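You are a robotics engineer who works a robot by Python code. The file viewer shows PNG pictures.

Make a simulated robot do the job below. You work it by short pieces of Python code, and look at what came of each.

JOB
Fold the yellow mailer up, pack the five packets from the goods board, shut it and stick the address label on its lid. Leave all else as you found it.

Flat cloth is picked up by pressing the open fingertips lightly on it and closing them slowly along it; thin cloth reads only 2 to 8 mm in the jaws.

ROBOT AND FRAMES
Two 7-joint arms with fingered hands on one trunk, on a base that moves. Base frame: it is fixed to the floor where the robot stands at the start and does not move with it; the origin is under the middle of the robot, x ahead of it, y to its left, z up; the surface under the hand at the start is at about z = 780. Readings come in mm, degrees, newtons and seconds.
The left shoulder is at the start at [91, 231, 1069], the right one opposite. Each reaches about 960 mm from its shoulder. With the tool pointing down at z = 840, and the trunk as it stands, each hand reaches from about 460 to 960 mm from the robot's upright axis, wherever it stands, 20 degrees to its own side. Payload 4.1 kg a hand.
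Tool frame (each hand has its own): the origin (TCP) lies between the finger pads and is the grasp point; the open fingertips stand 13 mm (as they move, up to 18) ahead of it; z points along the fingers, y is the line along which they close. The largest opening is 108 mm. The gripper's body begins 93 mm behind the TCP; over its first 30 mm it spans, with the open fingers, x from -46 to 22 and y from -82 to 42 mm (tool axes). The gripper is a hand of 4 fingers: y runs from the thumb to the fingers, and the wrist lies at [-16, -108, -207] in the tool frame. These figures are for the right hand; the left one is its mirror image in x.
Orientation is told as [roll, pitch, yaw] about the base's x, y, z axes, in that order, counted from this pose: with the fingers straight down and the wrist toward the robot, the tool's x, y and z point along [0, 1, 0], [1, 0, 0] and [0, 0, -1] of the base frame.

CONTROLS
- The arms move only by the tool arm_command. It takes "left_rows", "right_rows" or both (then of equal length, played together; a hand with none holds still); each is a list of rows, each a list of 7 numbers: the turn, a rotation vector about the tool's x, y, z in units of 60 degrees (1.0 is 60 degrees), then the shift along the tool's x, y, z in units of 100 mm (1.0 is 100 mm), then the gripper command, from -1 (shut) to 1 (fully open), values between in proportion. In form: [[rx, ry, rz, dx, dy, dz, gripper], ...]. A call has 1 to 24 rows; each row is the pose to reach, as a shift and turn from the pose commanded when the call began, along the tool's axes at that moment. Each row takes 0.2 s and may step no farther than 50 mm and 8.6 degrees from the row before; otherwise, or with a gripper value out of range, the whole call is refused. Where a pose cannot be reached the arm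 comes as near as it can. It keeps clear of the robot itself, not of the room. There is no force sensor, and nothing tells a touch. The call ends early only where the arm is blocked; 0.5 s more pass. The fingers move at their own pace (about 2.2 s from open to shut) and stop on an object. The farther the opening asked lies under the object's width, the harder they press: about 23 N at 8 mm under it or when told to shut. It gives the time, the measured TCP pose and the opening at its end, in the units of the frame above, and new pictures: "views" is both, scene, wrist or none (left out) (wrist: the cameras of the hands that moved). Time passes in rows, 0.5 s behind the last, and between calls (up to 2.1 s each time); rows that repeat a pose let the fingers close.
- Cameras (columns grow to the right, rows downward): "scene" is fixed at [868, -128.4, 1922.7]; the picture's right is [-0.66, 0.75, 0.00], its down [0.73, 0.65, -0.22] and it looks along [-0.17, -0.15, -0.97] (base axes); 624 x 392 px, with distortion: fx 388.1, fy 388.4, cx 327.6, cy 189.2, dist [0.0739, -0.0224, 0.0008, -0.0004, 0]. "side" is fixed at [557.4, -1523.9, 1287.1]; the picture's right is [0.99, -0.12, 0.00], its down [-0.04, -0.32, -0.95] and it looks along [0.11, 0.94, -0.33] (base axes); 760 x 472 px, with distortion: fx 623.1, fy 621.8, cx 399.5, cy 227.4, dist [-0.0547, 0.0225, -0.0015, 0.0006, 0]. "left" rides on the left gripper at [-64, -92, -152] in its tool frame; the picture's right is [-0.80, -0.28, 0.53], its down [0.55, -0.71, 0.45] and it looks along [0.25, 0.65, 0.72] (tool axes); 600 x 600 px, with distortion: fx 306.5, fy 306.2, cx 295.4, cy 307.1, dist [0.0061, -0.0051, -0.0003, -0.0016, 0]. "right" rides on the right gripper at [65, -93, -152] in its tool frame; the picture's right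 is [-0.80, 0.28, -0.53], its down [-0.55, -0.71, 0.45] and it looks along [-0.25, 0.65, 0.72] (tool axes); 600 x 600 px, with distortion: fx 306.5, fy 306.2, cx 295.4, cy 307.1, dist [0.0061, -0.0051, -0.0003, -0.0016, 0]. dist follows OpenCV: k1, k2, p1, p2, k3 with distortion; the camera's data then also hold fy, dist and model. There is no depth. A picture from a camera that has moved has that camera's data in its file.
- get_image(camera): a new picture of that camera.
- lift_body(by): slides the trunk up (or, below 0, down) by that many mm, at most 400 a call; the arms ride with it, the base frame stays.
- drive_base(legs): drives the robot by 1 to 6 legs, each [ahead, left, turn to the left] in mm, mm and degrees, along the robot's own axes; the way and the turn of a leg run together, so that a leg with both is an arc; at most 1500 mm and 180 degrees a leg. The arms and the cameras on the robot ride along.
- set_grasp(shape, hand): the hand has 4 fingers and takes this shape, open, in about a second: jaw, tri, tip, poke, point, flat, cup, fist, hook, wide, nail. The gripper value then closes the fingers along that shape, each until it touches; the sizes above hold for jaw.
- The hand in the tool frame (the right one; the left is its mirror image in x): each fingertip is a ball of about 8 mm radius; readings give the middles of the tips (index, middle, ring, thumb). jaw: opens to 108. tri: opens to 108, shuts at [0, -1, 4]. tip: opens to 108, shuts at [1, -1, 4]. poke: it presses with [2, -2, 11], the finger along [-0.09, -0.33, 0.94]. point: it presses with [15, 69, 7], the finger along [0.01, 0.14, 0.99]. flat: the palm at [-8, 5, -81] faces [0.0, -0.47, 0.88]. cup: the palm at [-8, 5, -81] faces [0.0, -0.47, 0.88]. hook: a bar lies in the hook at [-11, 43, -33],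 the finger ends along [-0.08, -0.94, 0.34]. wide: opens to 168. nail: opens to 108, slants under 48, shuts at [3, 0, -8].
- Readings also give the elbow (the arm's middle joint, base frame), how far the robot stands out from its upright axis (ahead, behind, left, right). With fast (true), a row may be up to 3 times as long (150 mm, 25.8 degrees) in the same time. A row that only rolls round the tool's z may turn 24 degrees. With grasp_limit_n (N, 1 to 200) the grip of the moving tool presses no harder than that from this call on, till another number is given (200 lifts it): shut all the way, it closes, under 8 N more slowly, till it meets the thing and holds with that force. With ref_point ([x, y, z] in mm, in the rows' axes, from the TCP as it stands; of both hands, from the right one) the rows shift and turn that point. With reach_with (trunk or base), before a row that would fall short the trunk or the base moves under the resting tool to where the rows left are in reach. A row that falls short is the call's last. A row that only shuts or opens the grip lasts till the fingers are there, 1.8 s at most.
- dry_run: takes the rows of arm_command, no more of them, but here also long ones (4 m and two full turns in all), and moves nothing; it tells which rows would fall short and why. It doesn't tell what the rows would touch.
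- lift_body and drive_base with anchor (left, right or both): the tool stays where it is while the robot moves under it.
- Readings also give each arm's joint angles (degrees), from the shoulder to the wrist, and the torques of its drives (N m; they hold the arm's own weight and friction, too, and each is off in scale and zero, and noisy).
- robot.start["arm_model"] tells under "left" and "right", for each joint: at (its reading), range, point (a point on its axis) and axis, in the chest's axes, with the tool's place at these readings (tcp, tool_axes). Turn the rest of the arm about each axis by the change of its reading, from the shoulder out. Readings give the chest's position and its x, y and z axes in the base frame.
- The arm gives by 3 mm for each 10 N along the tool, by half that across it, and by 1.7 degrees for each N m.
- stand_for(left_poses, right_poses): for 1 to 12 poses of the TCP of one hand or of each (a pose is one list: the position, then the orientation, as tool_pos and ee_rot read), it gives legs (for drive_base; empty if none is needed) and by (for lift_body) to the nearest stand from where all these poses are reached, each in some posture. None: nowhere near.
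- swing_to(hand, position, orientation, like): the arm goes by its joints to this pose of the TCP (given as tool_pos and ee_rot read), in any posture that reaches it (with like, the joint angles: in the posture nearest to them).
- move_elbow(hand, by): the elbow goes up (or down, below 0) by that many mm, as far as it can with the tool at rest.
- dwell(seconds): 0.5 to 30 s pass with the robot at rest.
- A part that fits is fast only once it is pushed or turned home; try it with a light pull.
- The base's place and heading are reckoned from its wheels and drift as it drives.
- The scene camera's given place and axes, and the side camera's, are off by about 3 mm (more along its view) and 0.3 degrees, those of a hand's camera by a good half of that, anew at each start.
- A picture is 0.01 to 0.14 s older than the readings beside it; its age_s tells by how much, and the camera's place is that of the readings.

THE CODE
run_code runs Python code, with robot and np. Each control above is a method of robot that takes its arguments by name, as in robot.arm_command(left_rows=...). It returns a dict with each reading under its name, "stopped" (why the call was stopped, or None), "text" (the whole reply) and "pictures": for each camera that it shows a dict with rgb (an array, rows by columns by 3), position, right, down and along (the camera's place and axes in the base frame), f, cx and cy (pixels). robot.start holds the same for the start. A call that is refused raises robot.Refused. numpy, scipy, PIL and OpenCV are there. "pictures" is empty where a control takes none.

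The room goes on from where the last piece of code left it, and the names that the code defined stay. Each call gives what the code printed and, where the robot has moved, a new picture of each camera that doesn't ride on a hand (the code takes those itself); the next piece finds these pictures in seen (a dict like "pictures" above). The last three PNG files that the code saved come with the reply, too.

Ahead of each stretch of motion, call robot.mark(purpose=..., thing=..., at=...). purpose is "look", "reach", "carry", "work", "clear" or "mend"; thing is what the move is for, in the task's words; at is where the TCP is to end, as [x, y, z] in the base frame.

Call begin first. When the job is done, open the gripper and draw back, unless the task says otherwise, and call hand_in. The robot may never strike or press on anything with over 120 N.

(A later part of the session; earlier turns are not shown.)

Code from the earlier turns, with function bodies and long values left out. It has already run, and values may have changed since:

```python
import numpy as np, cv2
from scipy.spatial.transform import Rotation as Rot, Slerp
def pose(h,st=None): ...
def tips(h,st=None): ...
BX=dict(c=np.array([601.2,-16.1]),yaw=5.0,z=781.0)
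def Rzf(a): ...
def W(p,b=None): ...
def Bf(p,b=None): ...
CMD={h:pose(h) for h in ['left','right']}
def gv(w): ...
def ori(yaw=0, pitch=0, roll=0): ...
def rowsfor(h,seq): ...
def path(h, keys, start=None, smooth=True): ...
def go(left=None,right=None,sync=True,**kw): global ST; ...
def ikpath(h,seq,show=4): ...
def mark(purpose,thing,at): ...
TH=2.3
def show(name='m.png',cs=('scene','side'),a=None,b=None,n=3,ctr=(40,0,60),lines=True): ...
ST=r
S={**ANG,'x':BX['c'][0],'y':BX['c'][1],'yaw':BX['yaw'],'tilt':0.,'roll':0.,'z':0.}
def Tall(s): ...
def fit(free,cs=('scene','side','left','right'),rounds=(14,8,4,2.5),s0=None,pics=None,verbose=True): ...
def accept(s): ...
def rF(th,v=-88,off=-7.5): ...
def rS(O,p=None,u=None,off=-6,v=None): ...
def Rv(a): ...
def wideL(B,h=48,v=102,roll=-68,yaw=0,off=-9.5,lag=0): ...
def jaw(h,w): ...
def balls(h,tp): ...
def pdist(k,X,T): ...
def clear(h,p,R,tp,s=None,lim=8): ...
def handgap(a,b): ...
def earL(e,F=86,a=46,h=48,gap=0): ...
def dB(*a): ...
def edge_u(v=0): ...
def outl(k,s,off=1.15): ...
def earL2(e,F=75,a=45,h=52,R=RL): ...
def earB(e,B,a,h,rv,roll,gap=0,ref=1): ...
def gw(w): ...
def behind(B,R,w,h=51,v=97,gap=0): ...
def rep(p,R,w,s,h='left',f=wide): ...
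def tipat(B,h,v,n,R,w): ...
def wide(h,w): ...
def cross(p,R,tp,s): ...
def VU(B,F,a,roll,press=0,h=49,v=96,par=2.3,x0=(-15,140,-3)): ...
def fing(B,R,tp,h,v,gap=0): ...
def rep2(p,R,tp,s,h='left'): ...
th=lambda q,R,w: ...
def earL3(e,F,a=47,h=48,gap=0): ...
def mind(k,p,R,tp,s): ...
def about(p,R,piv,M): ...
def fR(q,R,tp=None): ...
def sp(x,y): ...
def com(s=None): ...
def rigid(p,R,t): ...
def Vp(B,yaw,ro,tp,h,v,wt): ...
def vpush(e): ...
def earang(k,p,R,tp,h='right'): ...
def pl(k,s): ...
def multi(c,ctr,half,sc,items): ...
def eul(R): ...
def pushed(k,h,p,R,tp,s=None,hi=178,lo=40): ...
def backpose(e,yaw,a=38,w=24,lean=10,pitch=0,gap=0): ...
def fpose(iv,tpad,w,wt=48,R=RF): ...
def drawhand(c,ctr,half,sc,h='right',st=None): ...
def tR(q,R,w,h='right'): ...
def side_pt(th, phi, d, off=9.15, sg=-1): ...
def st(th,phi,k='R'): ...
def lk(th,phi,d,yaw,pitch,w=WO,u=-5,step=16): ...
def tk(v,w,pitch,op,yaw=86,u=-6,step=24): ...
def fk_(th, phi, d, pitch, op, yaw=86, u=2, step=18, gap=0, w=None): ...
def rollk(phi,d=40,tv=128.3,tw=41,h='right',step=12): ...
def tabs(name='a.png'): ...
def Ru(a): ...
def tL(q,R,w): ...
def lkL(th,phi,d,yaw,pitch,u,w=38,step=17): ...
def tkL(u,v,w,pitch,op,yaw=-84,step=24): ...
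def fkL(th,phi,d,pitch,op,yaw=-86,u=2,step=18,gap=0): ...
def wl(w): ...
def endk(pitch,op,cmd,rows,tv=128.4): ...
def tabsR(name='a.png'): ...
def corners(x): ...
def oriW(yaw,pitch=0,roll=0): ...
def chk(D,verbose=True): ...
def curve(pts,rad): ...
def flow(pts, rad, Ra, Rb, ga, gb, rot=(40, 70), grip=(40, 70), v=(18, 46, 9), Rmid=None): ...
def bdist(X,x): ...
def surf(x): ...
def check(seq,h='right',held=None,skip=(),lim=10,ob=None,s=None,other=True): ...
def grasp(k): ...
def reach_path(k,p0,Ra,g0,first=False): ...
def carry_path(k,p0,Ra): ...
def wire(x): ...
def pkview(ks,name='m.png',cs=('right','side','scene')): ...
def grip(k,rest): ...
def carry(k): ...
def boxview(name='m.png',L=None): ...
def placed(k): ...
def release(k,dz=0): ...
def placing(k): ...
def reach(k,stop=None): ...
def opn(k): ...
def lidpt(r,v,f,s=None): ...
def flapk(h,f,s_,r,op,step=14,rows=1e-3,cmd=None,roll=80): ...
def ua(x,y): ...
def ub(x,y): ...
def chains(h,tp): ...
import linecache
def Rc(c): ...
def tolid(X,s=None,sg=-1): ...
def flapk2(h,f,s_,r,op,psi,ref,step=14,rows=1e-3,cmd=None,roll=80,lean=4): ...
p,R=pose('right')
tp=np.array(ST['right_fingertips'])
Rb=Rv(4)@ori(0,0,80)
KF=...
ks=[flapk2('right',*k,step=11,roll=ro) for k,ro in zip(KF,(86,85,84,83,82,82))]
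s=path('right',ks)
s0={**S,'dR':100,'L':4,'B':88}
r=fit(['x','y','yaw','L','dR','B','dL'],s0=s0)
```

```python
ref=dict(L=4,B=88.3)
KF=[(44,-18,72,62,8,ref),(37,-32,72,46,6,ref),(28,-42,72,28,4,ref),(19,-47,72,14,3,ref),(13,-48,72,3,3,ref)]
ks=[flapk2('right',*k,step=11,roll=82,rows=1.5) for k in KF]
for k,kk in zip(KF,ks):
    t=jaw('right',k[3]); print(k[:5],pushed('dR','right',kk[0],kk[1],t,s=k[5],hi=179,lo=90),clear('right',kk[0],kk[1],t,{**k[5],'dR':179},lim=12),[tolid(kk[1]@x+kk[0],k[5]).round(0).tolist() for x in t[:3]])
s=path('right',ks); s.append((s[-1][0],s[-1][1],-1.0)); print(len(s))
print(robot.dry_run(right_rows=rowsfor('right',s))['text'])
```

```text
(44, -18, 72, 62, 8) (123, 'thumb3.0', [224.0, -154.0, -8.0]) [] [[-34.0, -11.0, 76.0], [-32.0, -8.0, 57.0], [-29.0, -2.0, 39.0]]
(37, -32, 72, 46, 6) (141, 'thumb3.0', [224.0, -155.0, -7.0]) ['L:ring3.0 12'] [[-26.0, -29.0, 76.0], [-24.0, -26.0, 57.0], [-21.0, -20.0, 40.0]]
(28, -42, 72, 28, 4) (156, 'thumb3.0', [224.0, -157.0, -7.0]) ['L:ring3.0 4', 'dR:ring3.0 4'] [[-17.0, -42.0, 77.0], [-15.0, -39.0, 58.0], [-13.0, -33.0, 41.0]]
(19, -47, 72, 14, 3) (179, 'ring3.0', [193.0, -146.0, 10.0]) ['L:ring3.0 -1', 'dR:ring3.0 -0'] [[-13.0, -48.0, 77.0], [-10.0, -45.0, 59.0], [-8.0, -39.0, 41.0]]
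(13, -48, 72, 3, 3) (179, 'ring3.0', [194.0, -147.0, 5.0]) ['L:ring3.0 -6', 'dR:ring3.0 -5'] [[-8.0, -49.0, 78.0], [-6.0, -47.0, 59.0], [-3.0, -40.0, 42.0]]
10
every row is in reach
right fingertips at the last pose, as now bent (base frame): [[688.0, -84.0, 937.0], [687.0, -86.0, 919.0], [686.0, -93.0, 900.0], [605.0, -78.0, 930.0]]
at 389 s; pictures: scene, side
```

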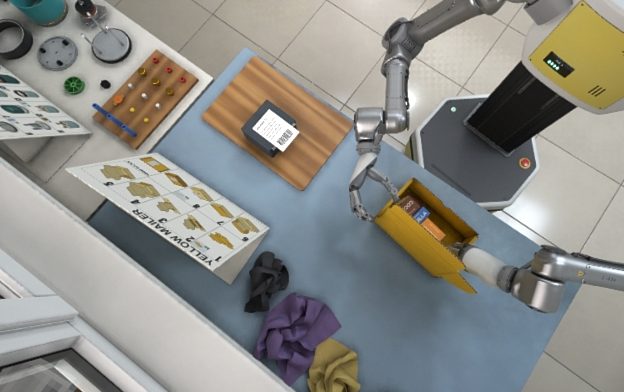

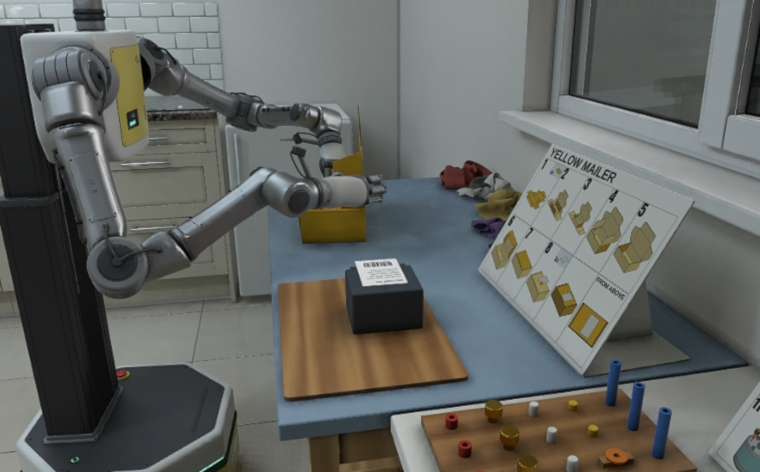

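```python
ks=[flapk2('right',*k,step=11,roll=82,rows=1.5,lean=le) for k,le in zip(KF,(2,0,-2,-3,-3))]
for k,kk in zip(KF,ks):
    t=jaw('right',k[3]); print(k[:5],[tolid(kk[1]@x+kk[0],k[5]).round(0).tolist() for x in t[:3]])
s=path('right',ks); s.append((s[-1][0],s[-1][1],-1.0)); print(len(s))
mark('work','right dust flap of the yellow mailer',s[-1][0])
go(right=s,grasp_limit_n=16)
print(np.round(ST['right_fingertips'],1))
s0={**S,'dR':175,'L':4,'B':88}
r=fit(['x','y','yaw','L','B','dL'],s0=s0)
accept(r)
show('m.png',cs=('scene','side','left','right'),ctr=(60,0,110))
```

```text
(44, -18, 72, 62, 8) [[-34.0, -11.0, 79.0], [-33.0, -8.0, 59.0], [-30.0, -2.0, 42.0]]
(37, -32, 72, 46, 6) [[-25.0, -29.0, 81.0], [-25.0, -26.0, 62.0], [-23.0, -20.0, 44.0]]
(28, -42, 72, 28, 4) [[-16.0, -42.0, 82.0], [-16.0, -39.0, 63.0], [-16.0, -33.0, 45.0]]
(19, -47, 72, 14, 3) [[-12.0, -48.0, 81.0], [-12.0, -45.0, 62.0], [-12.0, -39.0, 45.0]]
(13, -48, 72, 3, 3) [[-7.0, -49.0, 80.0], [-7.0, -46.0, 61.0], [-7.0, -40.0, 44.0]]
10
left box [ -5.5 119.6  44.9] err [2.  2.1 2.5] rot err [ 0.  -0.1 -0.5] w 10.7 q [40.1, 49.7, -46.7, 111.4, 83.7, -51.9, -27.3]
right box [ 70.7 -65.8 151.7] err [ 0.  -3.2  1. ] rot err [-0.3 -0.1 -0. ] w 15.9 q [18.0, 32.6, -25.5, 111.9, 55.3, -25.0, 67.8]
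[[  7.9  13.    2.9]
 [ -9.8  14.8   4.8]
 [-26.8  20.3   0. ]
 [  2.1  -5.9   0.3]]
x=588.7(0.2) y=-16.5(0.2) yaw=1.6(0.1) L=7.2(0.4) B=90.4(0.3) dL=2.1(0.5) n [232, 243, 187, 142] res 0.54
at 392 s; pictures: scene, side, m.png
```

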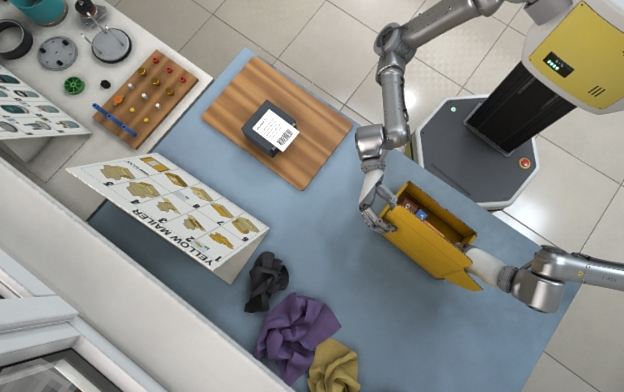

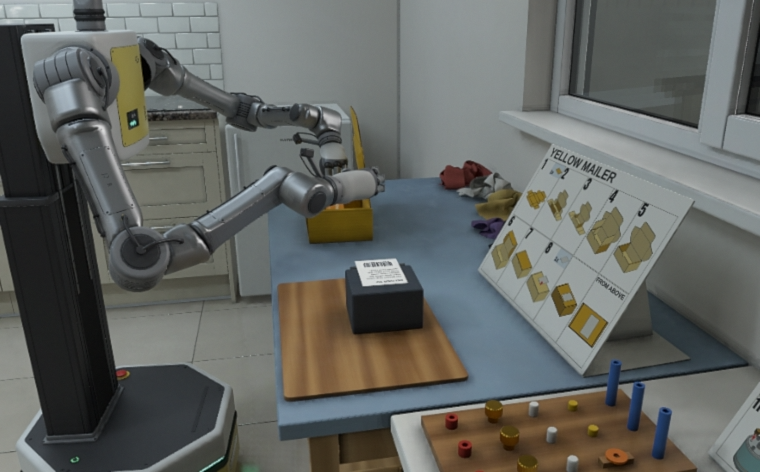

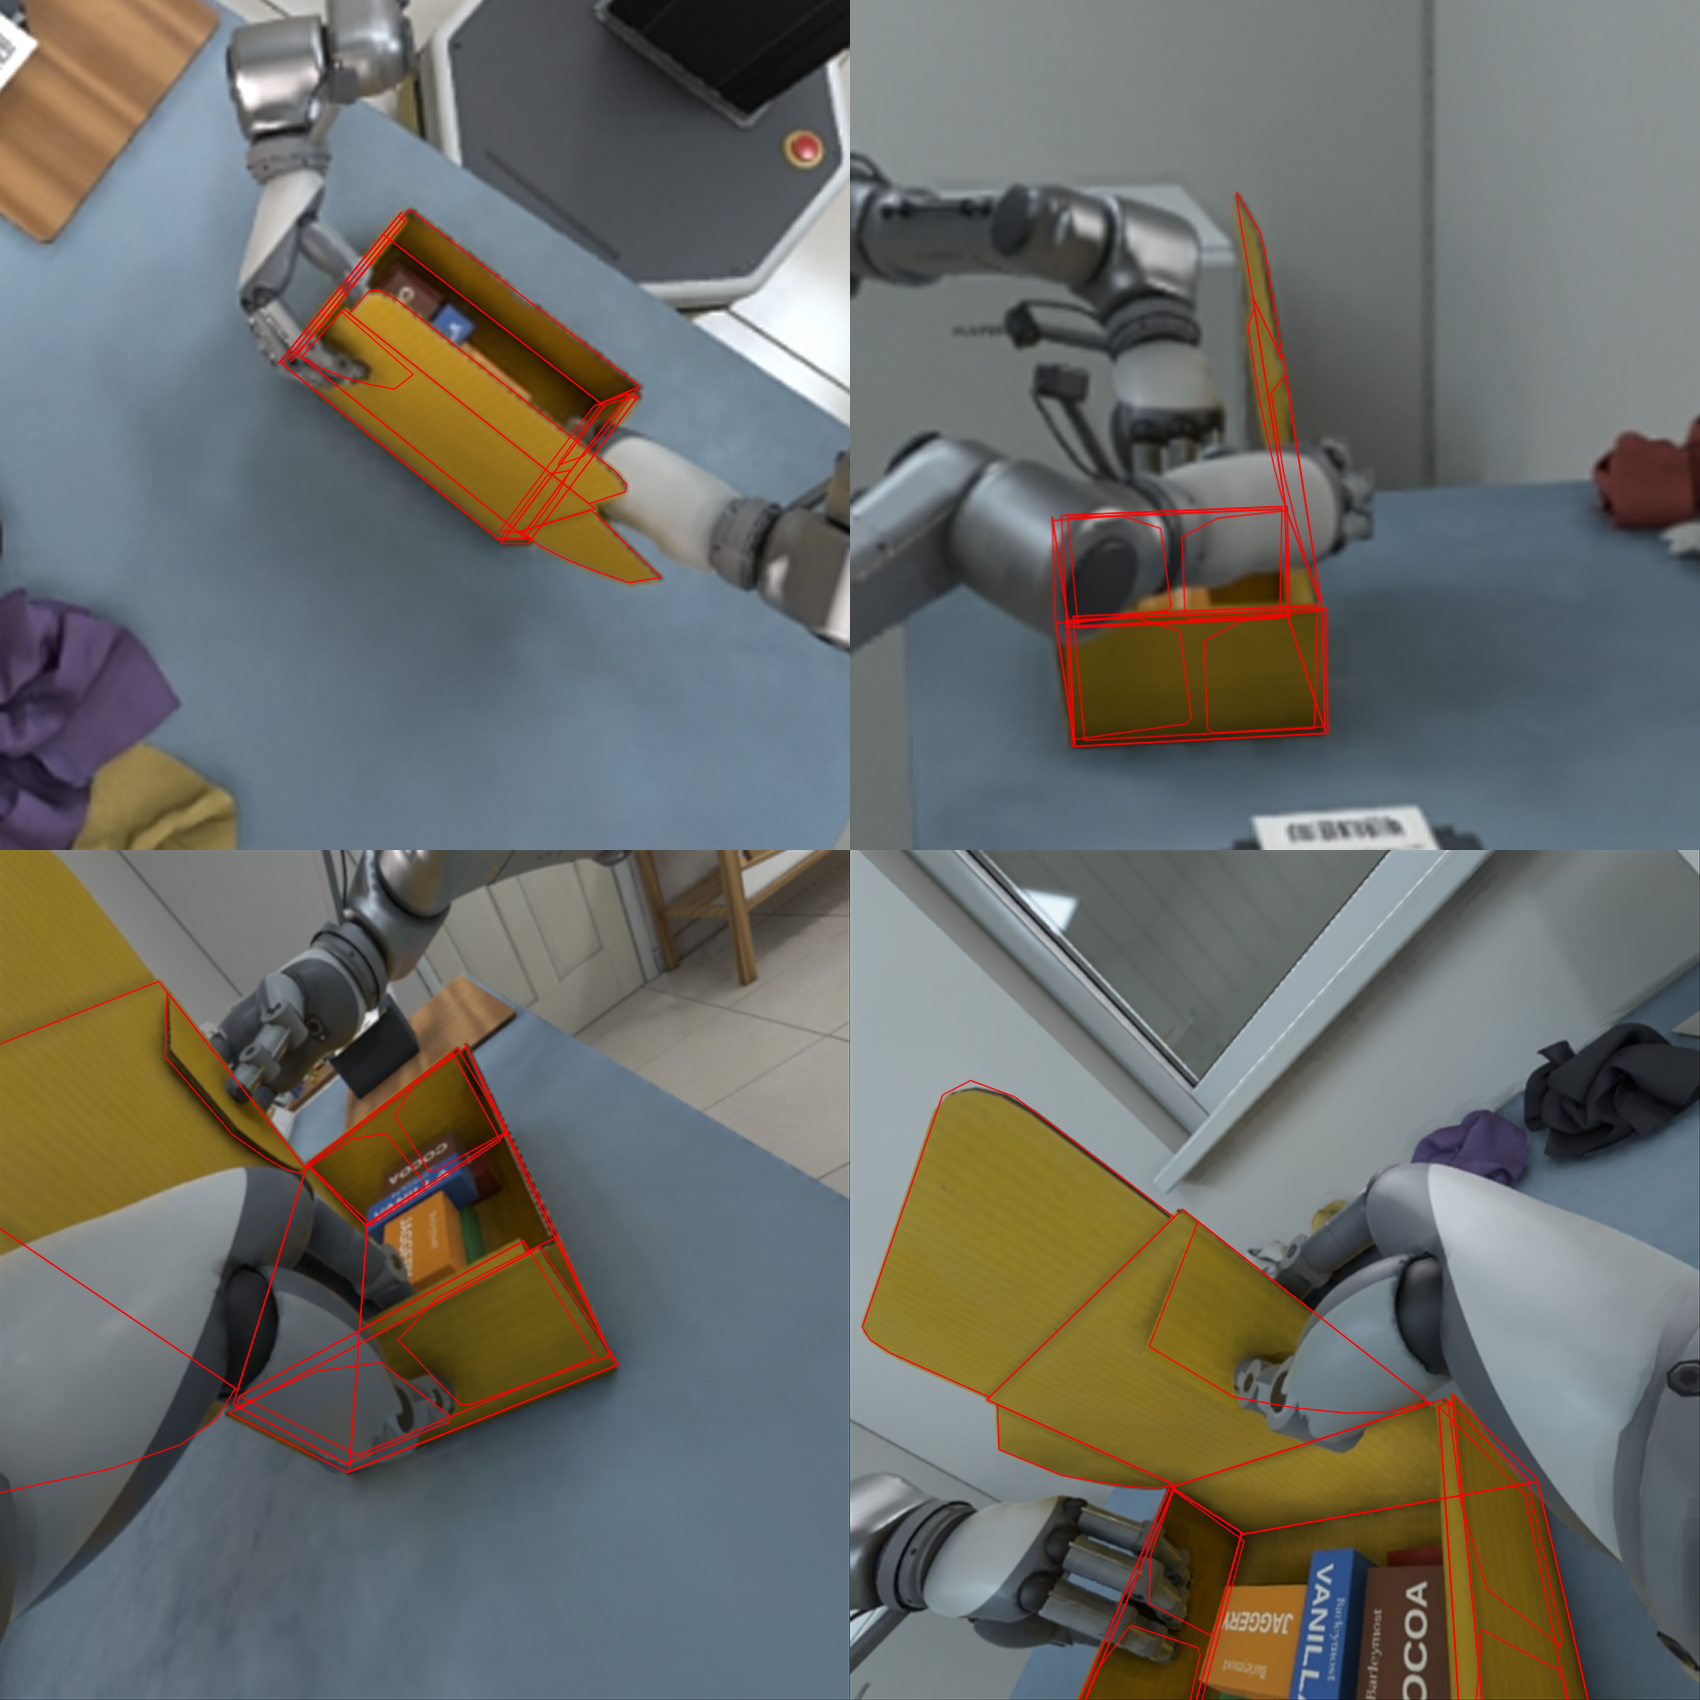

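```python
for w in (0,15,30,50,70,100): print(w,wl(w).round(1).tolist(), jaw('left',w).round(1).tolist())
print(np.round(ST['left_fingertips'],1))
p,R=pose('left'); print((Rzf(BX['yaw']).T@R).round(2)); print(Bf(tips('left')).round(0))
```

```text
0 [[-9.0, 8.0, 4.0], [10.0, 8.0, 4.0], [28.0, 8.0, 0.0], [-1.0, -9.0, 3.0]] [[-9.0, 8.0, 4.0], [10.0, 8.0, 4.0], [28.0, 8.0, 0.0], [-1.0, -9.0, 3.0]]
15 [[-9.0, 15.4, 4.0], [10.1, 15.5, 4.0], [28.1, 15.4, 0.0], [0.1, -15.5, 2.8]] [[-9.0, 15.4, 4.0], [10.1, 15.5, 4.0], [28.1, 15.4, 0.0], [0.1, -16.2, 2.8]]
30 [[-9.1, 22.8, 3.9], [10.1, 23.0, 4.0], [28.3, 22.9, 0.1], [1.2, -21.9, 2.6]] [[-9.1, 22.8, 3.9], [10.1, 23.0, 4.0], [28.3, 22.9, 0.1], [1.2, -23.5, 2.6]]
50 [[-9.1, 32.7, 3.9], [10.2, 33.0, 4.0], [28.5, 32.8, 0.1], [2.8, -32.3, 2.3]] [[-9.1, 32.7, 3.9], [10.2, 33.0, 4.0], [28.5, 32.8, 0.1], [2.8, -33.2, 2.3]]
70 [[-9.1, 42.5, 3.9], [10.3, 43.0, 3.9], [28.6, 42.7, 0.1], [4.2, -42.8, 2.0]] [[-9.1, 42.5, 3.9], [10.3, 43.0, 3.9], [28.6, 42.7, 0.1], [4.2, -42.8, 2.0]]
100 [[-9.2, 57.4, 3.8], [10.5, 58.0, 3.9], [28.9, 57.6, 0.2], [6.5, -57.3, 1.5]] [[-9.2, 57.4, 3.8], [10.5, 58.0, 3.9], [28.9, 57.6, 0.2], [6.5, -57.3, 1.5]]
[[-8.4 10.3  4.2]
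 [ 9.  13.1  3.3]
 [26.8 16.9 -1.2]
 [-1.3 -8.5  1.6]]
[[ 0.99  0.14  0.03]
 [ 0.15 -0.97 -0.21]
 [ 0.    0.21 -0.98]]
[[-12. 106.  43.]
 [  6. 106.  44.]
 [ 24. 106.  50.]
 [ -7. 126.  42.]]
at 392 s; pictures: none, as the robot has not moved
```

```python
ref=dict(L=4.5,B=90)
KL=[(-32,56,72,58,20),(-14,55,72,58,20),(0,52,72,58,20),(12,48,72,58,20),(23,45,72,60,18),(34,38,72,62,16),(44,22,72,66,13),(47,0,72,68,10)]
kl=[flapk2('left',*k,ref,step=10,roll=82,lean=-3) for k in KL]
for k,kk in zip(KL,kl):
    print(k,pushed('dL','left',kk[0],kk[1],wl(k[3]),s=ref,hi=170,lo=-20))
p0,R0_=CMD['left']; pe,Re=kl[0][:2]
print(Bf(p0),Bf(pe))
o1=path('left',[(p0+[0,0,3],R0_,gw(34),10,2)])
a=o1[-1][0]
pts=[a,a+R0_@[0,0,-30]*0+np.array([0,0,68.]),W((25,232,160)),W((Bf(pe)[0],Bf(pe)[1]+48,Bf(pe)[2]+4)),pe]
tr=flow(pts,35,R0_,Re,gw(34),gw(58),rot=(50,50),grip=(60,60),v=(16,44,9))
sq=o1+tr; print(len(sq))
print(check(sq,'left',s=ref,lim=14))
for i,k in enumerate(sq): print(i,Bf(k[0]).round(0),clear('left',k[0],k[1],wl((k[2]+1)*84),ref,lim=14))
qs=ikpath('left',sq+path('left',kl[1:],start=sq[-1]),4)
```

```text
(-32, 56, 72, 58, 20) (-9, 'thumb2.0', [230.0, 182.0, -6.0])
(-14, 55, 72, 58, 20) (7, 'thumb2.0', [230.0, 178.0, -8.0])
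(0, 52, 72, 58, 20) (19, 'thumb2.0', [230.0, 176.0, -9.0])
(12, 48, 72, 58, 20) (29, 'thumb2.0', [230.0, 176.0, -8.0])
(23, 45, 72, 60, 18) (37, 'thumb2.2', [229.0, 174.0, -8.0])
(34, 38, 72, 62, 16) (52, 'thumb3.0', [224.0, 157.0, -8.0])
(44, 22, 72, 66, 13) (74, 'thumb3.0', [224.0, 155.0, -8.0])
(47, 0, 72, 68, 10) (101, 'thumb3.0', [224.0, 153.0, -8.0])
[ -6.97 115.97  42.36] [134.09 177.08 158.98]
23
{'eBL': (-1.8, 0, 'ring3.0'), 'eFL': (4.7, -0.5, 'index3.0'), 'oL': (1.7, 0, 'ring3.0'), 'sL': (6.7, 3.5, 'ring3.0'), 'iL': (-5.3, 0, 'ring3.0'), 'dL': (-9.4, 8.5, 'ring1.0')}
0 [ -7. 116.  43.] ['eBL:ring3.0 -2', 'eFL:index3.0 5', 'oL:thumb3.0 2', 'sL:ring1.5 9', 'iL:ring3.0 -5']
1 [ -7. 116.  44.] ['eBL:ring3.0 4', 'eFL:thumb3.0 10', 'oL:thumb3.0 7', 'sL:ring1.5 12', 'iL:ring3.0 0']
2 [ -7. 116.  45.] ['eBL:ring3.0 9', 'oL:thumb3.0 11', 'iL:ring3.0 5']
3 [ -7. 116.  66.] ['eBL:ring3.0 9', 'oL:thumb3.0 11', 'sL:ring3.0 8', 'iL:ring3.0 5']
4 [ -6. 118.  96.] []
5 [ -5. 125. 109.] ['dL:palm0.0 12']
6 [ -2. 135. 119.] ['dL:palm0.0 8']
7 [  2. 147. 126.] ['dL:ring1.0 3']
8 [  5. 161. 131.] ['dL:ring1.0 -5']
9 [  9. 174. 137.] ['dL:ring1.3 -8']
10 [ 13. 187. 142.] ['dL:ring2.0 2']
11 [ 16. 200. 147.] ['dL:middle2.0 10']
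12 [ 22. 213. 152.] []
13 [ 31. 223. 157.] []
14 [ 44. 229. 160.] []
15 [ 59. 230. 161.] []
16 [ 73. 229. 161.] []
17 [ 88. 228. 162.] []
18 [103. 227. 162.] []
19 [117. 223. 162.] []
20 [132. 207. 161.] []
21 [134. 189. 160.] []
22 [134. 177. 159.] ['dL:thumb1.8 11']
0 [ 40.  49. -47. 111.  83. -52. -27.] err 0.0 elbow [ 318.  485. 1000.]
4 [ 43.  52. -44. 114.  86. -54. -23.] err 0.0 elbow [ 326.  494. 1025.]
8 [ 33.  57. -32. 113.  98. -44. -13.] err 0.0 elbow [ 271.  530. 1012.]
12 [ 22.  59. -23. 112. 107. -32.  -1.] err 0.0 elbow [214. 552. 998.]
16 [ 20.  57. -27. 111.  87. -13.  37.] err 0.0 elbow [207. 544. 979.]
20 [ 17.  28. -11. 106.  47. -29.  70.] err 0.0 elbow [213. 404. 856.]
24 [ 15.  23. -12. 109.  40. -31.  72.] err 0.0 elbow [203. 375. 838.]
28 [ 11.  23. -13. 114.  40. -32.  72.] err 0.0 elbow [177. 379. 831.]
32 [ 12.  25. -16. 115.  45. -31.  70.] err 0.0 elbow [182. 391. 838.]
34 [ 13.  25. -18. 114.  46. -31.  69.] err 0.0 elbow [191. 389. 840.]
at 392 s; pictures: none, as the robot has not moved
```

```python
KL=[(-30,59,72,58,20),(-12,58,72,58,20),(2,55,72,58,20),(14,51,72,58,20),(24,46,72,60,18),(34,38,72,62,16),(44,22,72,66,13),(47,0,72,68,10)]
kl=[flapk2('left',*k,ref,step=10,roll=82,lean=-3) for k in KL]
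for k,kk in zip(KL,kl):
    print(k,pushed('dL','left',kk[0],kk[1],wl(k[3]),s=ref,hi=170,lo=-20))
pe,Re=kl[0][:2]
o1=path('left',[(p0+[0,0,5],R0_,gw(32),10,2)])
a=o1[-1][0]
pts=[a,W(Bf(a)+[-8,4,66]),W((-12,240,158)),W((Bf(pe)[0],Bf(pe)[1]+50,Bf(pe)[2]+3)),pe]
tr=flow(pts,38,R0_,Re,gw(32),gw(58),rot=(62,45),grip=(120,60),v=(16,44,9))
sq=o1+tr; print(len(sq))
for i,k in enumerate(sq): print(i,Bf(k[0]).round(0),clear('left',k[0],k[1],wl((k[2]+1)*84),ref,lim=16))
qs=ikpath('left',sq,4)
print(robot.dry_run(left_rows=rowsfor('left',sq[:24]))['text'])
```

```text
(-30, 59, 72, 58, 20) (-10, 'thumb2.2', [229.0, 182.0, -5.0])
(-12, 58, 72, 58, 20) (7, 'thumb2.0', [230.0, 181.0, -7.0])
(2, 55, 72, 58, 20) (19, 'thumb2.0', [230.0, 180.0, -8.0])
(14, 51, 72, 58, 20) (29, 'thumb2.2', [229.0, 176.0, -8.0])
(24, 46, 72, 60, 18) (37, 'thumb2.2', [229.0, 176.0, -8.0])
(34, 38, 72, 62, 16) (52, 'thumb3.0', [224.0, 157.0, -8.0])
(44, 22, 72, 66, 13) (74, 'thumb3.0', [224.0, 155.0, -8.0])
(47, 0, 72, 68, 10) (101, 'thumb3.0', [224.0, 153.0, -8.0])
22
0 [ -7. 116.  45.] ['eBL:ring3.0 0', 'eFL:index3.0 7', 'oL:thumb3.0 4', 'sL:ring1.5 10', 'iL:ring3.0 -3']
1 [ -7. 116.  47.] ['eBL:ring3.0 8', 'eFL:thumb3.0 14', 'oL:thumb3.0 11', 'sL:ring1.7 14', 'iL:ring3.0 5']
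2 [ -9. 117.  68.] ['eBL:ring3.0 7', 'eFL:index3.0 13', 'oL:ring3.0 10', 'sL:ring3.0 5', 'iL:ring3.0 3']
3 [-13. 123.  98.] ['sL:middle3.0 14', 'iL:middle3.0 15']
4 [-14. 136. 116.] []
5 [-14. 150. 124.] []
6 [-14. 165. 130.] []
7 [-13. 180. 136.] ['dL:ring1.0 15']
8 [-13. 196. 141.] []
9 [-12. 211. 147.] []
10 [ -7. 225. 153.] []
11 [  5. 235. 157.] []
12 [ 20. 238. 159.] []
13 [ 37. 237. 159.] []
14 [ 53. 236. 160.] []
15 [ 69. 234. 160.] []
16 [ 85. 233. 161.] []
17 [102. 232. 161.] []
18 [117. 226. 161.] []
19 [129. 210. 161.] []
20 [132. 192. 160.] []
21 [132. 180. 159.] ['dL:thumb2.0 10']
0 [ 40.  49. -47. 111.  83. -52. -27.] err 0.0 elbow [ 318.  486. 1001.]
4 [ 41.  55. -41. 117.  90. -53. -20.] err 0.0 elbow [ 309.  514. 1032.]
8 [ 27.  61. -27. 116. 105. -42. -14.] err 0.0 elbow [ 235.  556. 1022.]
12 [ 19.  62. -21. 112. 113. -30.  -2.] err 0.0 elbow [ 197.  564. 1006.]
16 [ 32.  68. -46. 109. 120.   3.  19.] err 0.0 elbow [ 240.  570. 1061.]
20 [ 47.  64. -62. 106. 144.  21.  14.] err 0.0 elbow [ 304.  539. 1084.]
21 [ 48.  63. -63. 106. 146.  22.  12.] err 0.0 elbow [ 310.  534. 1083.]
every row is in reach
left fingertips at the last pose, as now bent (base frame): [[728.0, 166.0, 948.0], [730.0, 171.0, 931.0], [733.0, 179.0, 914.0], [709.0, 163.0, 940.0]]
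at 392 s; pictures: scene, side
```

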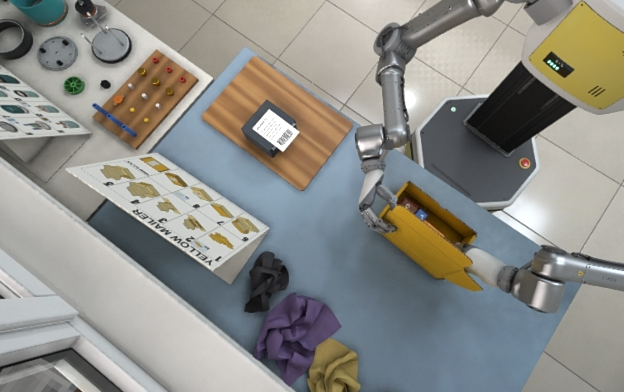

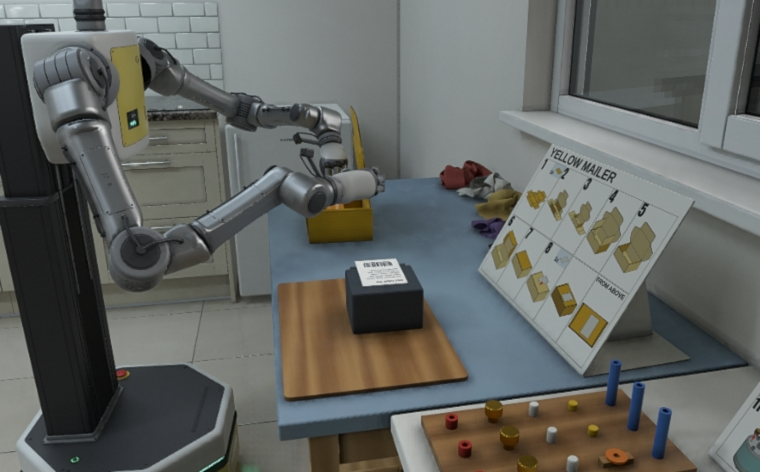

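```python
pr,Rr_=CMD['right']
rp=path('right',[(pr+Rzf(BX['yaw'])@np.array([3,-1.0,-3.0]),Rr_,None,10,2)])
mark('clear','left side wall of the yellow mailer',o1[-1][0])
go(left=o1,right=rp)
print(np.round(ST['left_fingertips'],1)); print(np.round(ST['right_fingertips'],1))
r=fit(['x','y','yaw','L','B','dL'])
accept(r)
show('m.png',cs=('scene','side','left','right'),ctr=(0,60,70))
```

```text
left box [ -5.1 117.6  47.2] err [ 1.9  1.6 -0.2] rot err [-0.1 -0.1 -0.1] w 32.8 q [40.0, 49.9, -46.5, 111.7, 83.5, -51.8, -26.8]
right box [ 60.3 -72.3 151.1] err [ 0.5 -1.6  3.4] rot err [ 0.3 -0.2 -0.1] w 13.2 q [18.5, 32.9, -26.0, 111.0, 56.7, -23.8, 66.8]
[[ -9.1  23.4   4.4]
 [ 10.2  23.5   5.6]
 [ 28.   25.3   0.2]
 [  2.4 -24.1   3.9]]
[[  8.4  12.2   3.8]
 [ -9.1  13.8   3.8]
 [-27.   16.8  -0.1]
 [  2.1  -5.9   0.3]]
x=589.0(0.2) y=-16.1(0.2) yaw=1.9(0.1) L=6.6(0.4) B=89.9(0.3) dL=2.5(0.6) n [239, 244, 186, 138] res 0.56
at 394 s; pictures: scene, side, m.png
```

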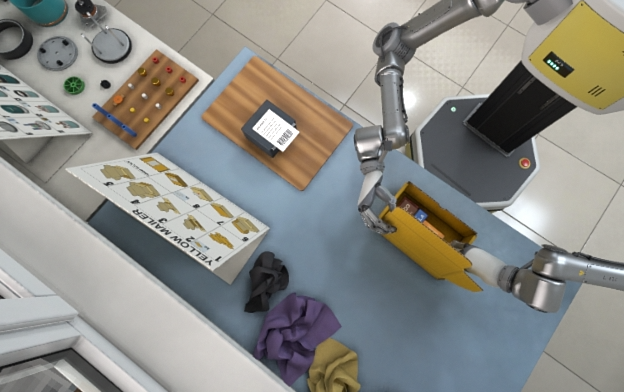

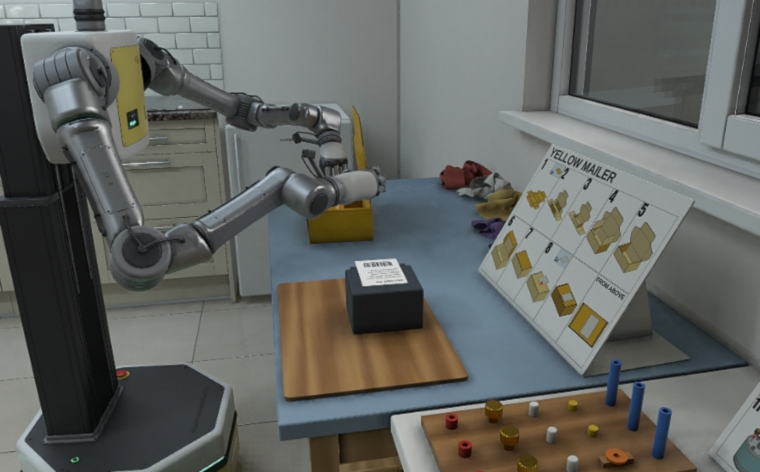

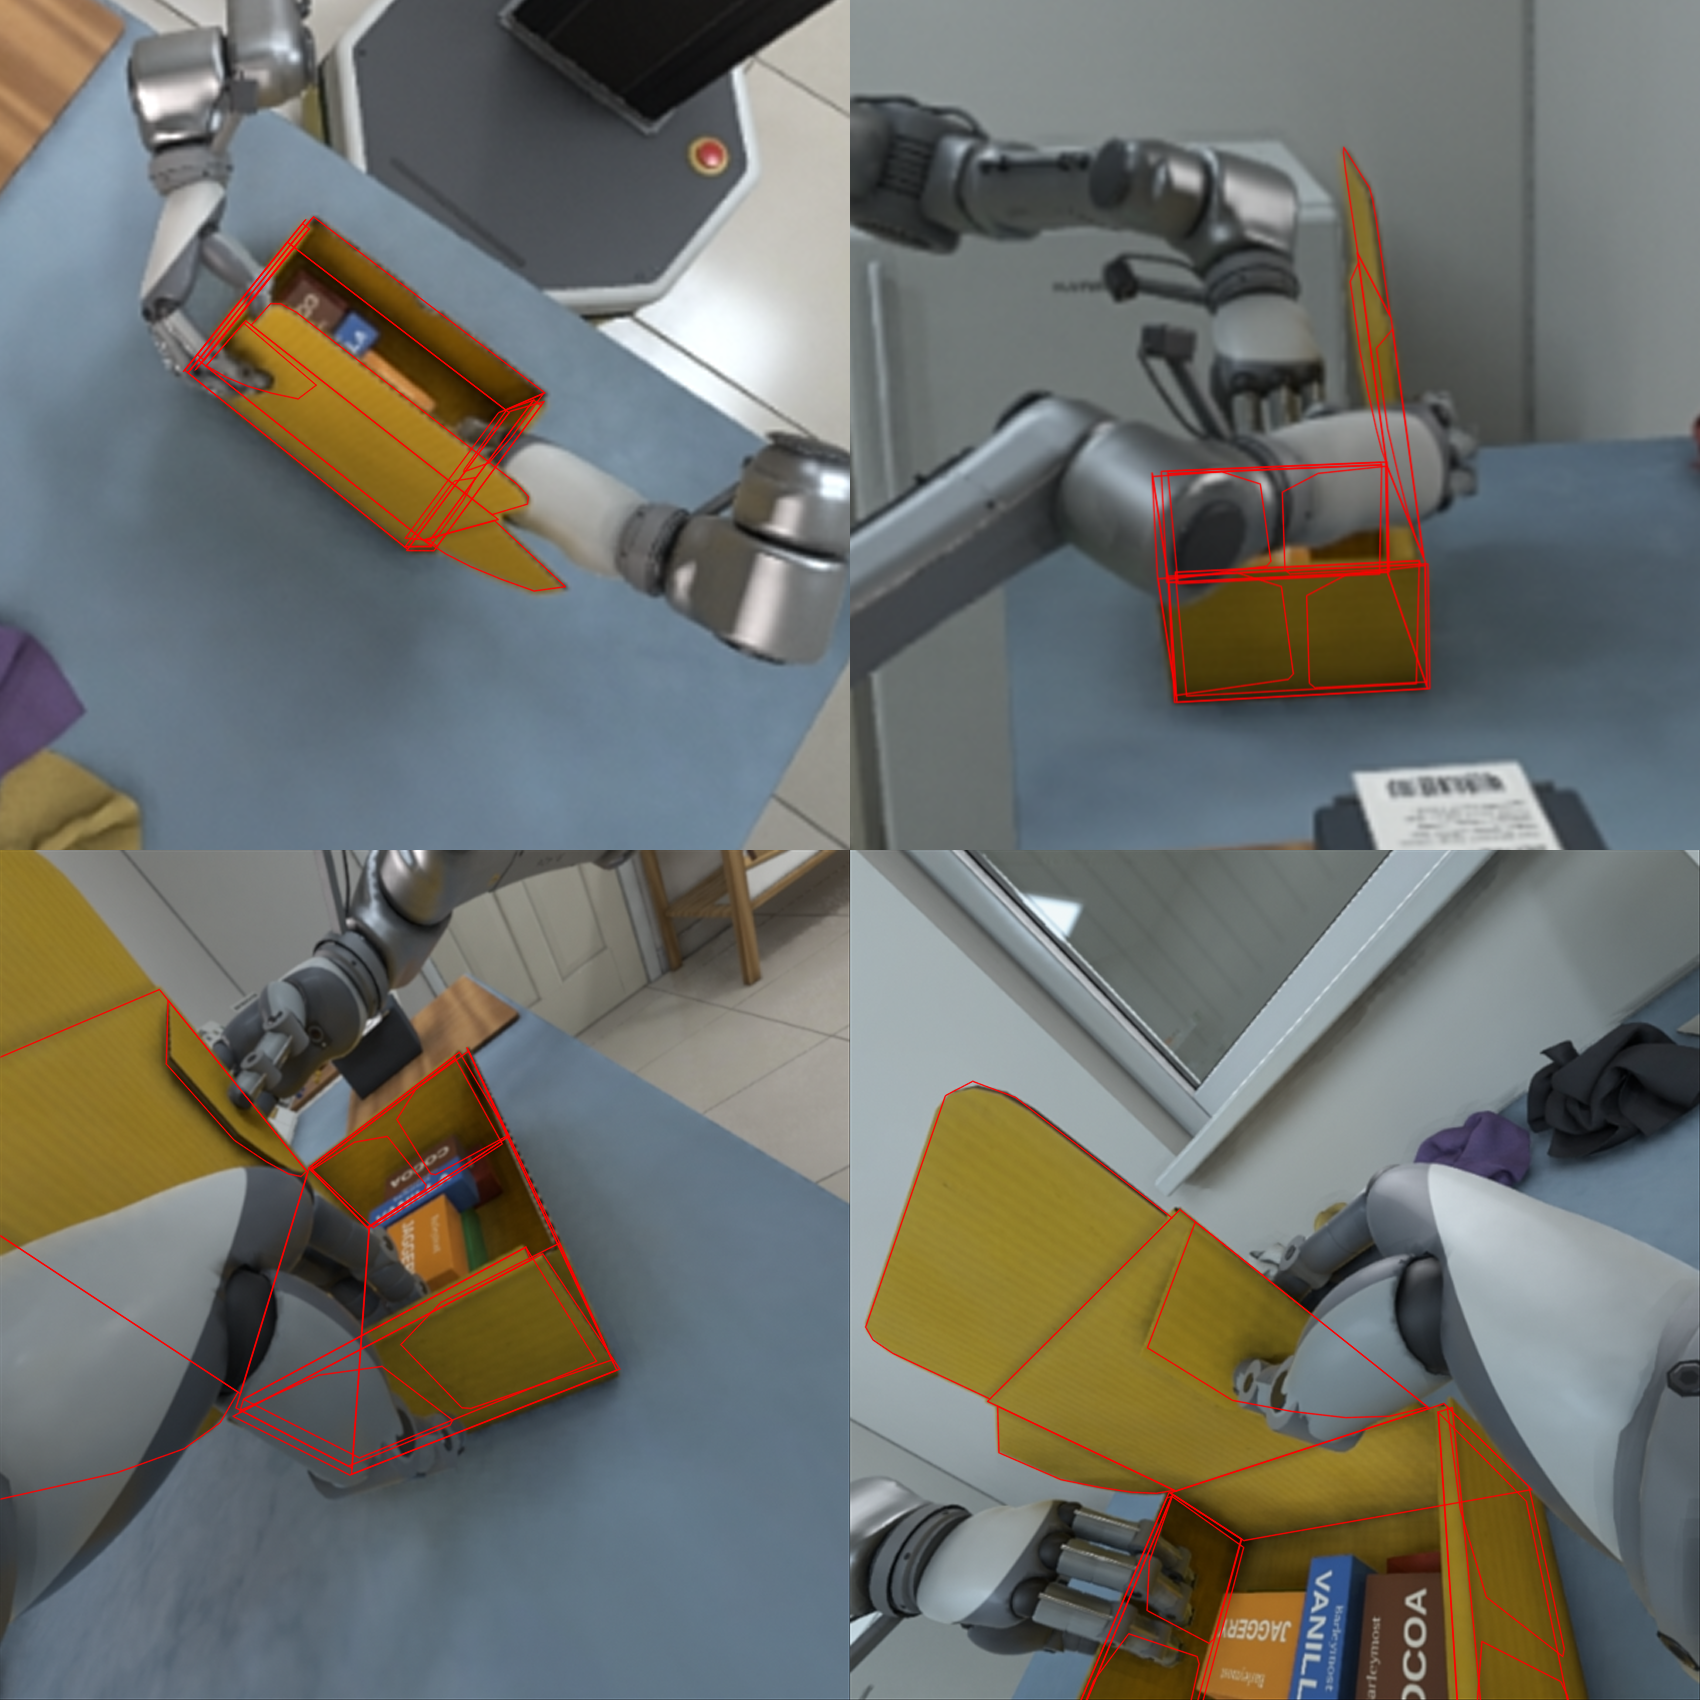

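```python
ref={}
kl=[flapk2('left',*k,ref,step=10,roll=82,lean=-5) for k in KL]
pe,Re=kl[0][:2]; a,R0_=CMD['left']
pts=[a,W(Bf(a)+[-8,3,68]),W((-12,240,158)),W((Bf(pe)[0],Bf(pe)[1]+50,Bf(pe)[2]+3)),pe]
tr=flow(pts,36,R0_,Re,gw(32),gw(58),rot=(62,45),grip=(120,60),v=(16,44,9))
print(len(tr),[(i,c) for i,k in enumerate(tr) for c in [clear('left',k[0],k[1],wl((k[2]+1)*84),ref,lim=9)] if c])
mark('reach','left dust flap of the yellow mailer',pe)
go(left=tr)
r=fit(['x','y','yaw','L','B','dL'])
accept(r)
show('m.png',cs=('scene','side','left','right'),ctr=(40,60,110))
```

```text
20 [(0, ['eBL:ring3.0 8', 'sL:ring3.0 6', 'iL:ring3.0 4'])]
left box [129.4 181.3 161.1] err [0.1 1.3 0.2] rot err [-0.  -0.2 -0.2] w 56.8 q [46.8, 63.4, -62.9, 107.0, 141.4, 23.5, 13.9]
right box [ 59.6 -72.8 150.6] err [ 0.5 -1.4  2.9] rot err [ 0.2 -0.2 -0.1] w 12.0 q [18.5, 33.0, -26.1, 110.9, 56.9, -23.5, 66.6]
x=588.7(0.2) y=-15.5(0.2) yaw=1.8(0.1) L=7.6(0.5) B=89.2(0.4) dL=3.6(0.6) n [245, 239, 18, 158] res 0.52
at 398 s; pictures: scene, side, m.png
```

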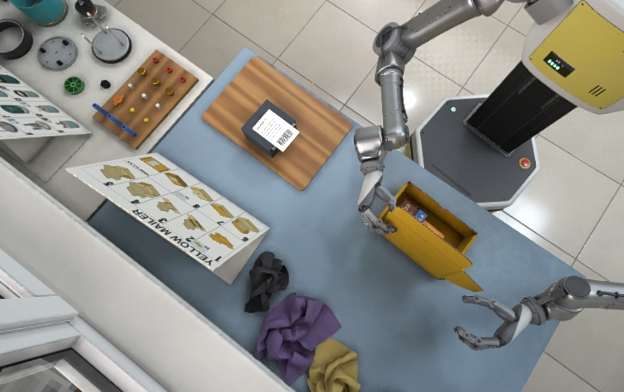

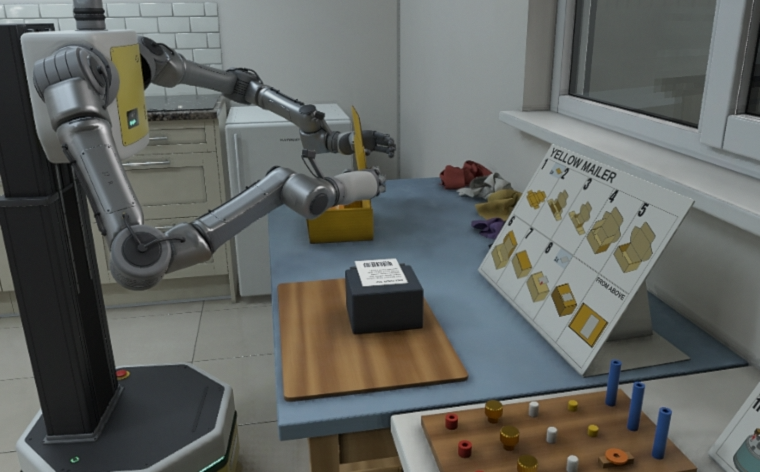

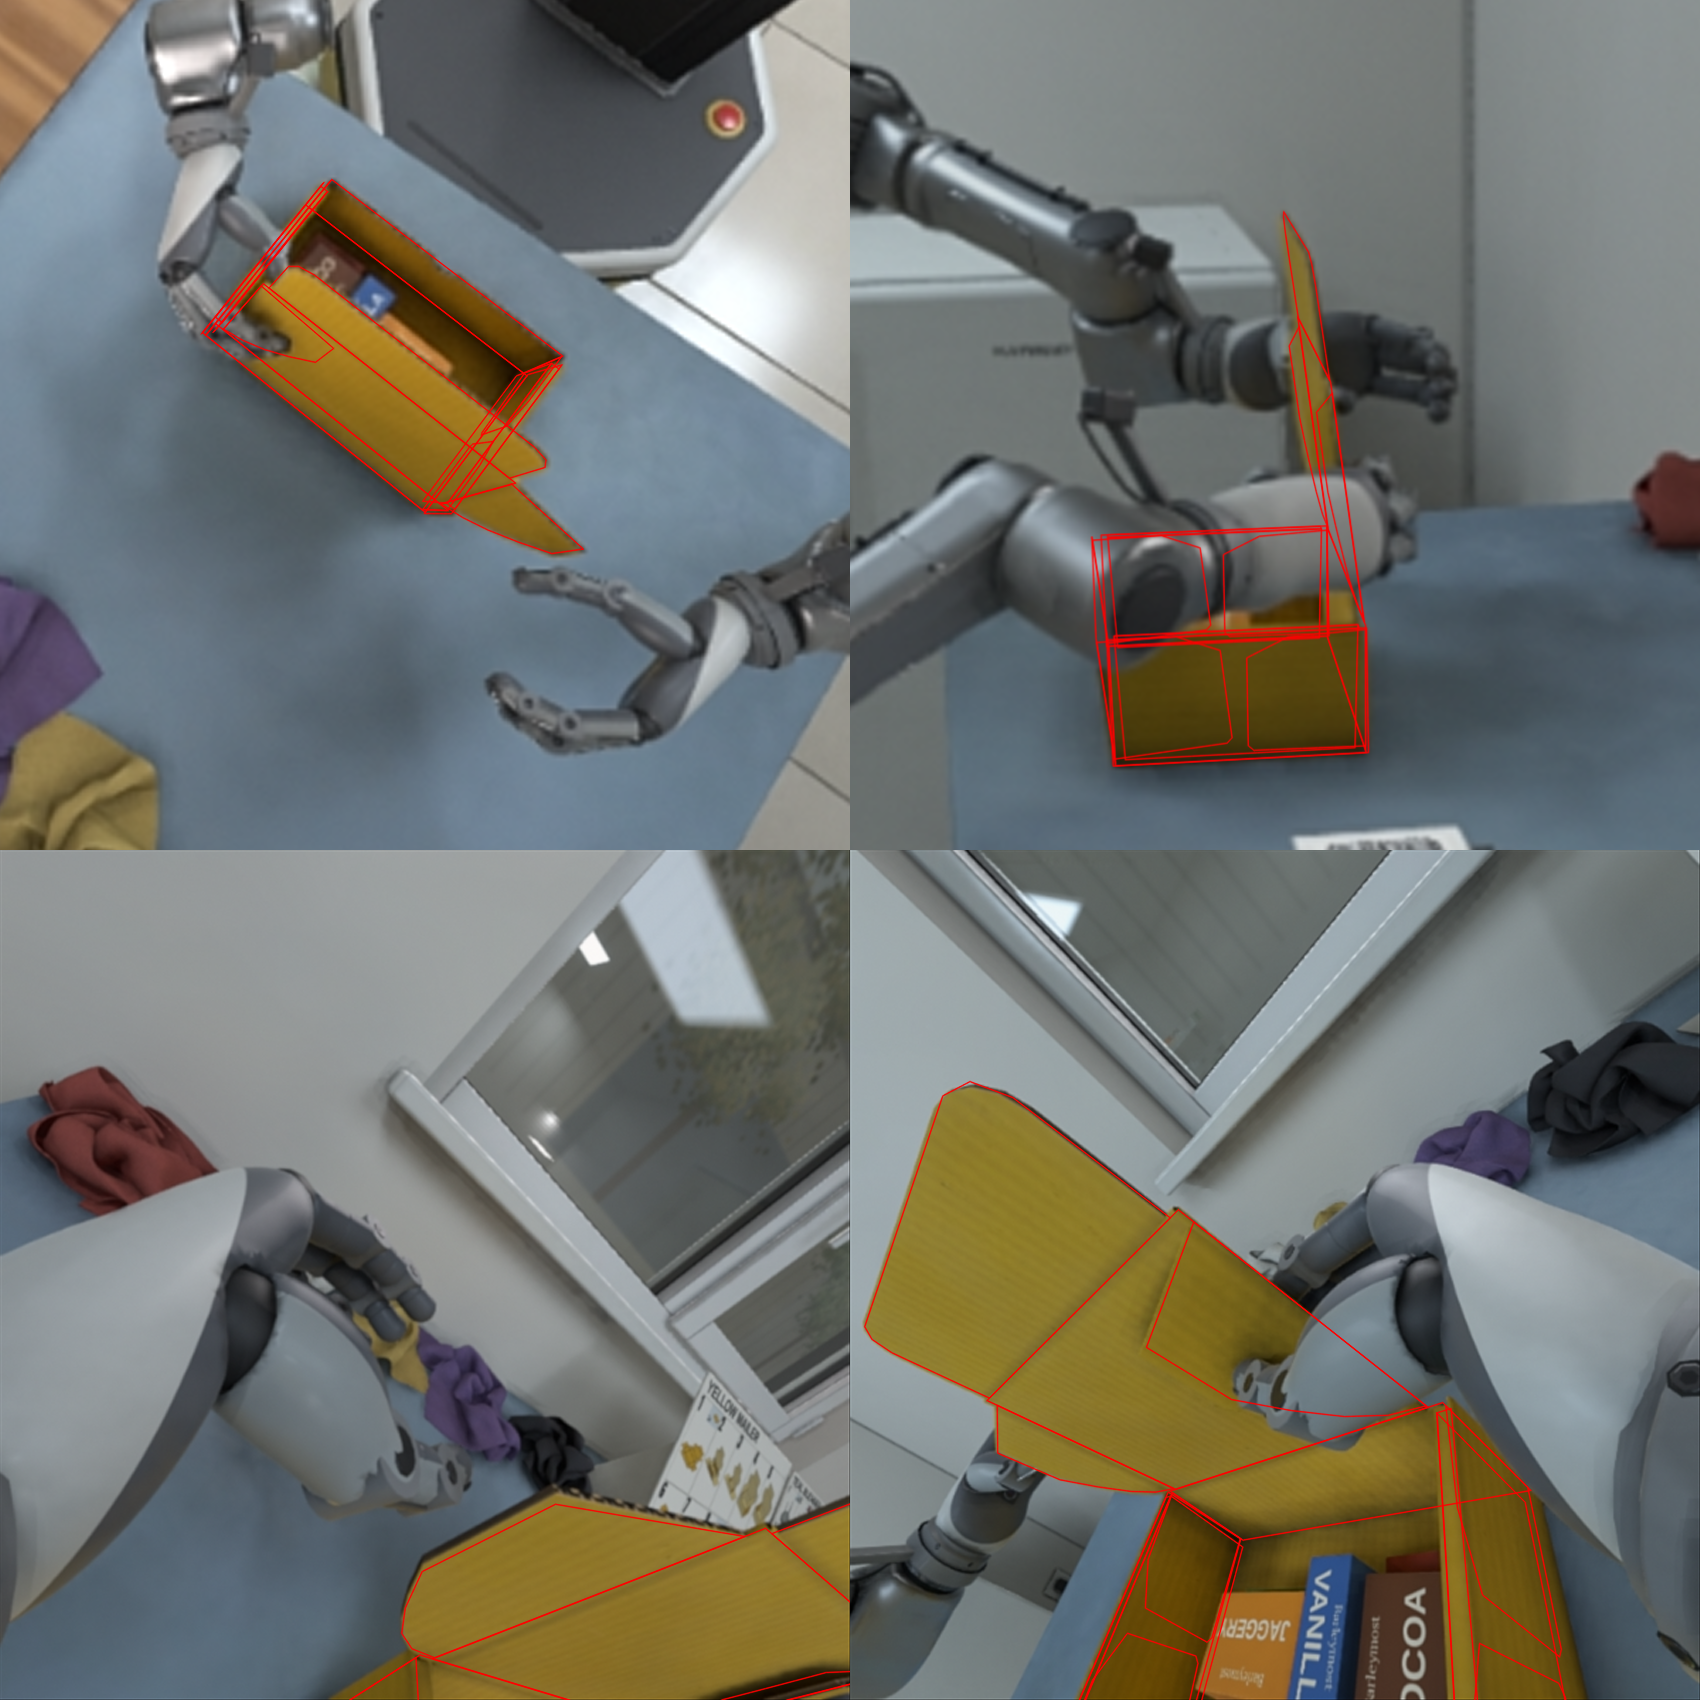

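```python
kl=[flapk2('left',*k,{},step=9,roll=82,lean=-5) for k in KL]
KP=[(44,-18,72,62,10),(37,-32,72,46,10),(28,-42,72,28,9),(19,-47,72,14,8),(13,-48,72,3,8)]
kp=[flapk2('left',*k,{},step=11,roll=82,lean=-6,rows=1.5) for k in KP]
full=path('left',kl[1:]+kp); ikpath('left',full,3)
print(robot.dry_run(left_rows=rowsfor('left',full[:24]))['text'])
s=path('left',kl[1:5])
mark('work','left dust flap of the yellow mailer',s[-1][0])
go(left=s)
r=fit(['x','y','yaw','L','B','dL'],s0={**S,'dL':30})
accept(r)
show('m.png',cs=('scene','side','left','right'),ctr=(40,60,110))
```

```text
0 [ 47.  64. -64. 108. 143.  25.  13.] err 0.0 elbow [ 303.  539. 1083.]
3 [ 45.  65. -64. 113. 143.  28.  11.] err 0.0 elbow [ 293.  546. 1083.]
6 [ 44.  65. -64. 115. 141.  26.  12.] err 0.0 elbow [ 288.  548. 1079.]
9 [ 45.  64. -64. 116. 140.  24.  12.] err 0.0 elbow [ 295.  542. 1074.]
12 [ 47.  61. -66. 114. 140.  23.  11.] err 0.0 elbow [ 311.  529. 1069.]
15 [ 49.  58. -68. 114. 143.  26.   8.] err 0.0 elbow [ 328.  512. 1065.]
18 [ 50.  56. -68. 112. 142.  24.   8.] err 0.0 elbow [ 336.  503. 1061.]
19 [ 50.  56. -68. 112. 142.  24.   8.] err 0.0 elbow [ 337.  502. 1061.]
every row is in reach
left fingertips at the last pose, as now bent (base frame): [[687.0, 52.0, 942.0], [688.0, 54.0, 924.0], [690.0, 61.0, 907.0], [616.0, 42.0, 922.0]]
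left box [ 80.5 168.1 153.5] err [ 2.6  1.9 -1.4] rot err [ 0.1  0.1 -0.1] w 58.9 q [43.9, 65.9, -63.5, 115.0, 141.2, 26.7, 12.0]
right box [ 60.  -73.3 150.7] err [ 0.4 -1.4  3. ] rot err [ 0.2 -0.2 -0.1] w 11.4 q [18.5, 33.0, -26.1, 110.8, 57.0, -23.5, 66.5]
x=588.5(0.2) y=-15.4(0.2) yaw=1.9(0.1) L=8.4(0.4) B=89.0(0.3) dL=37.8(0.6) n [237, 238, 88, 157] res 0.52
at 400 s; pictures: scene, side, m.png
```

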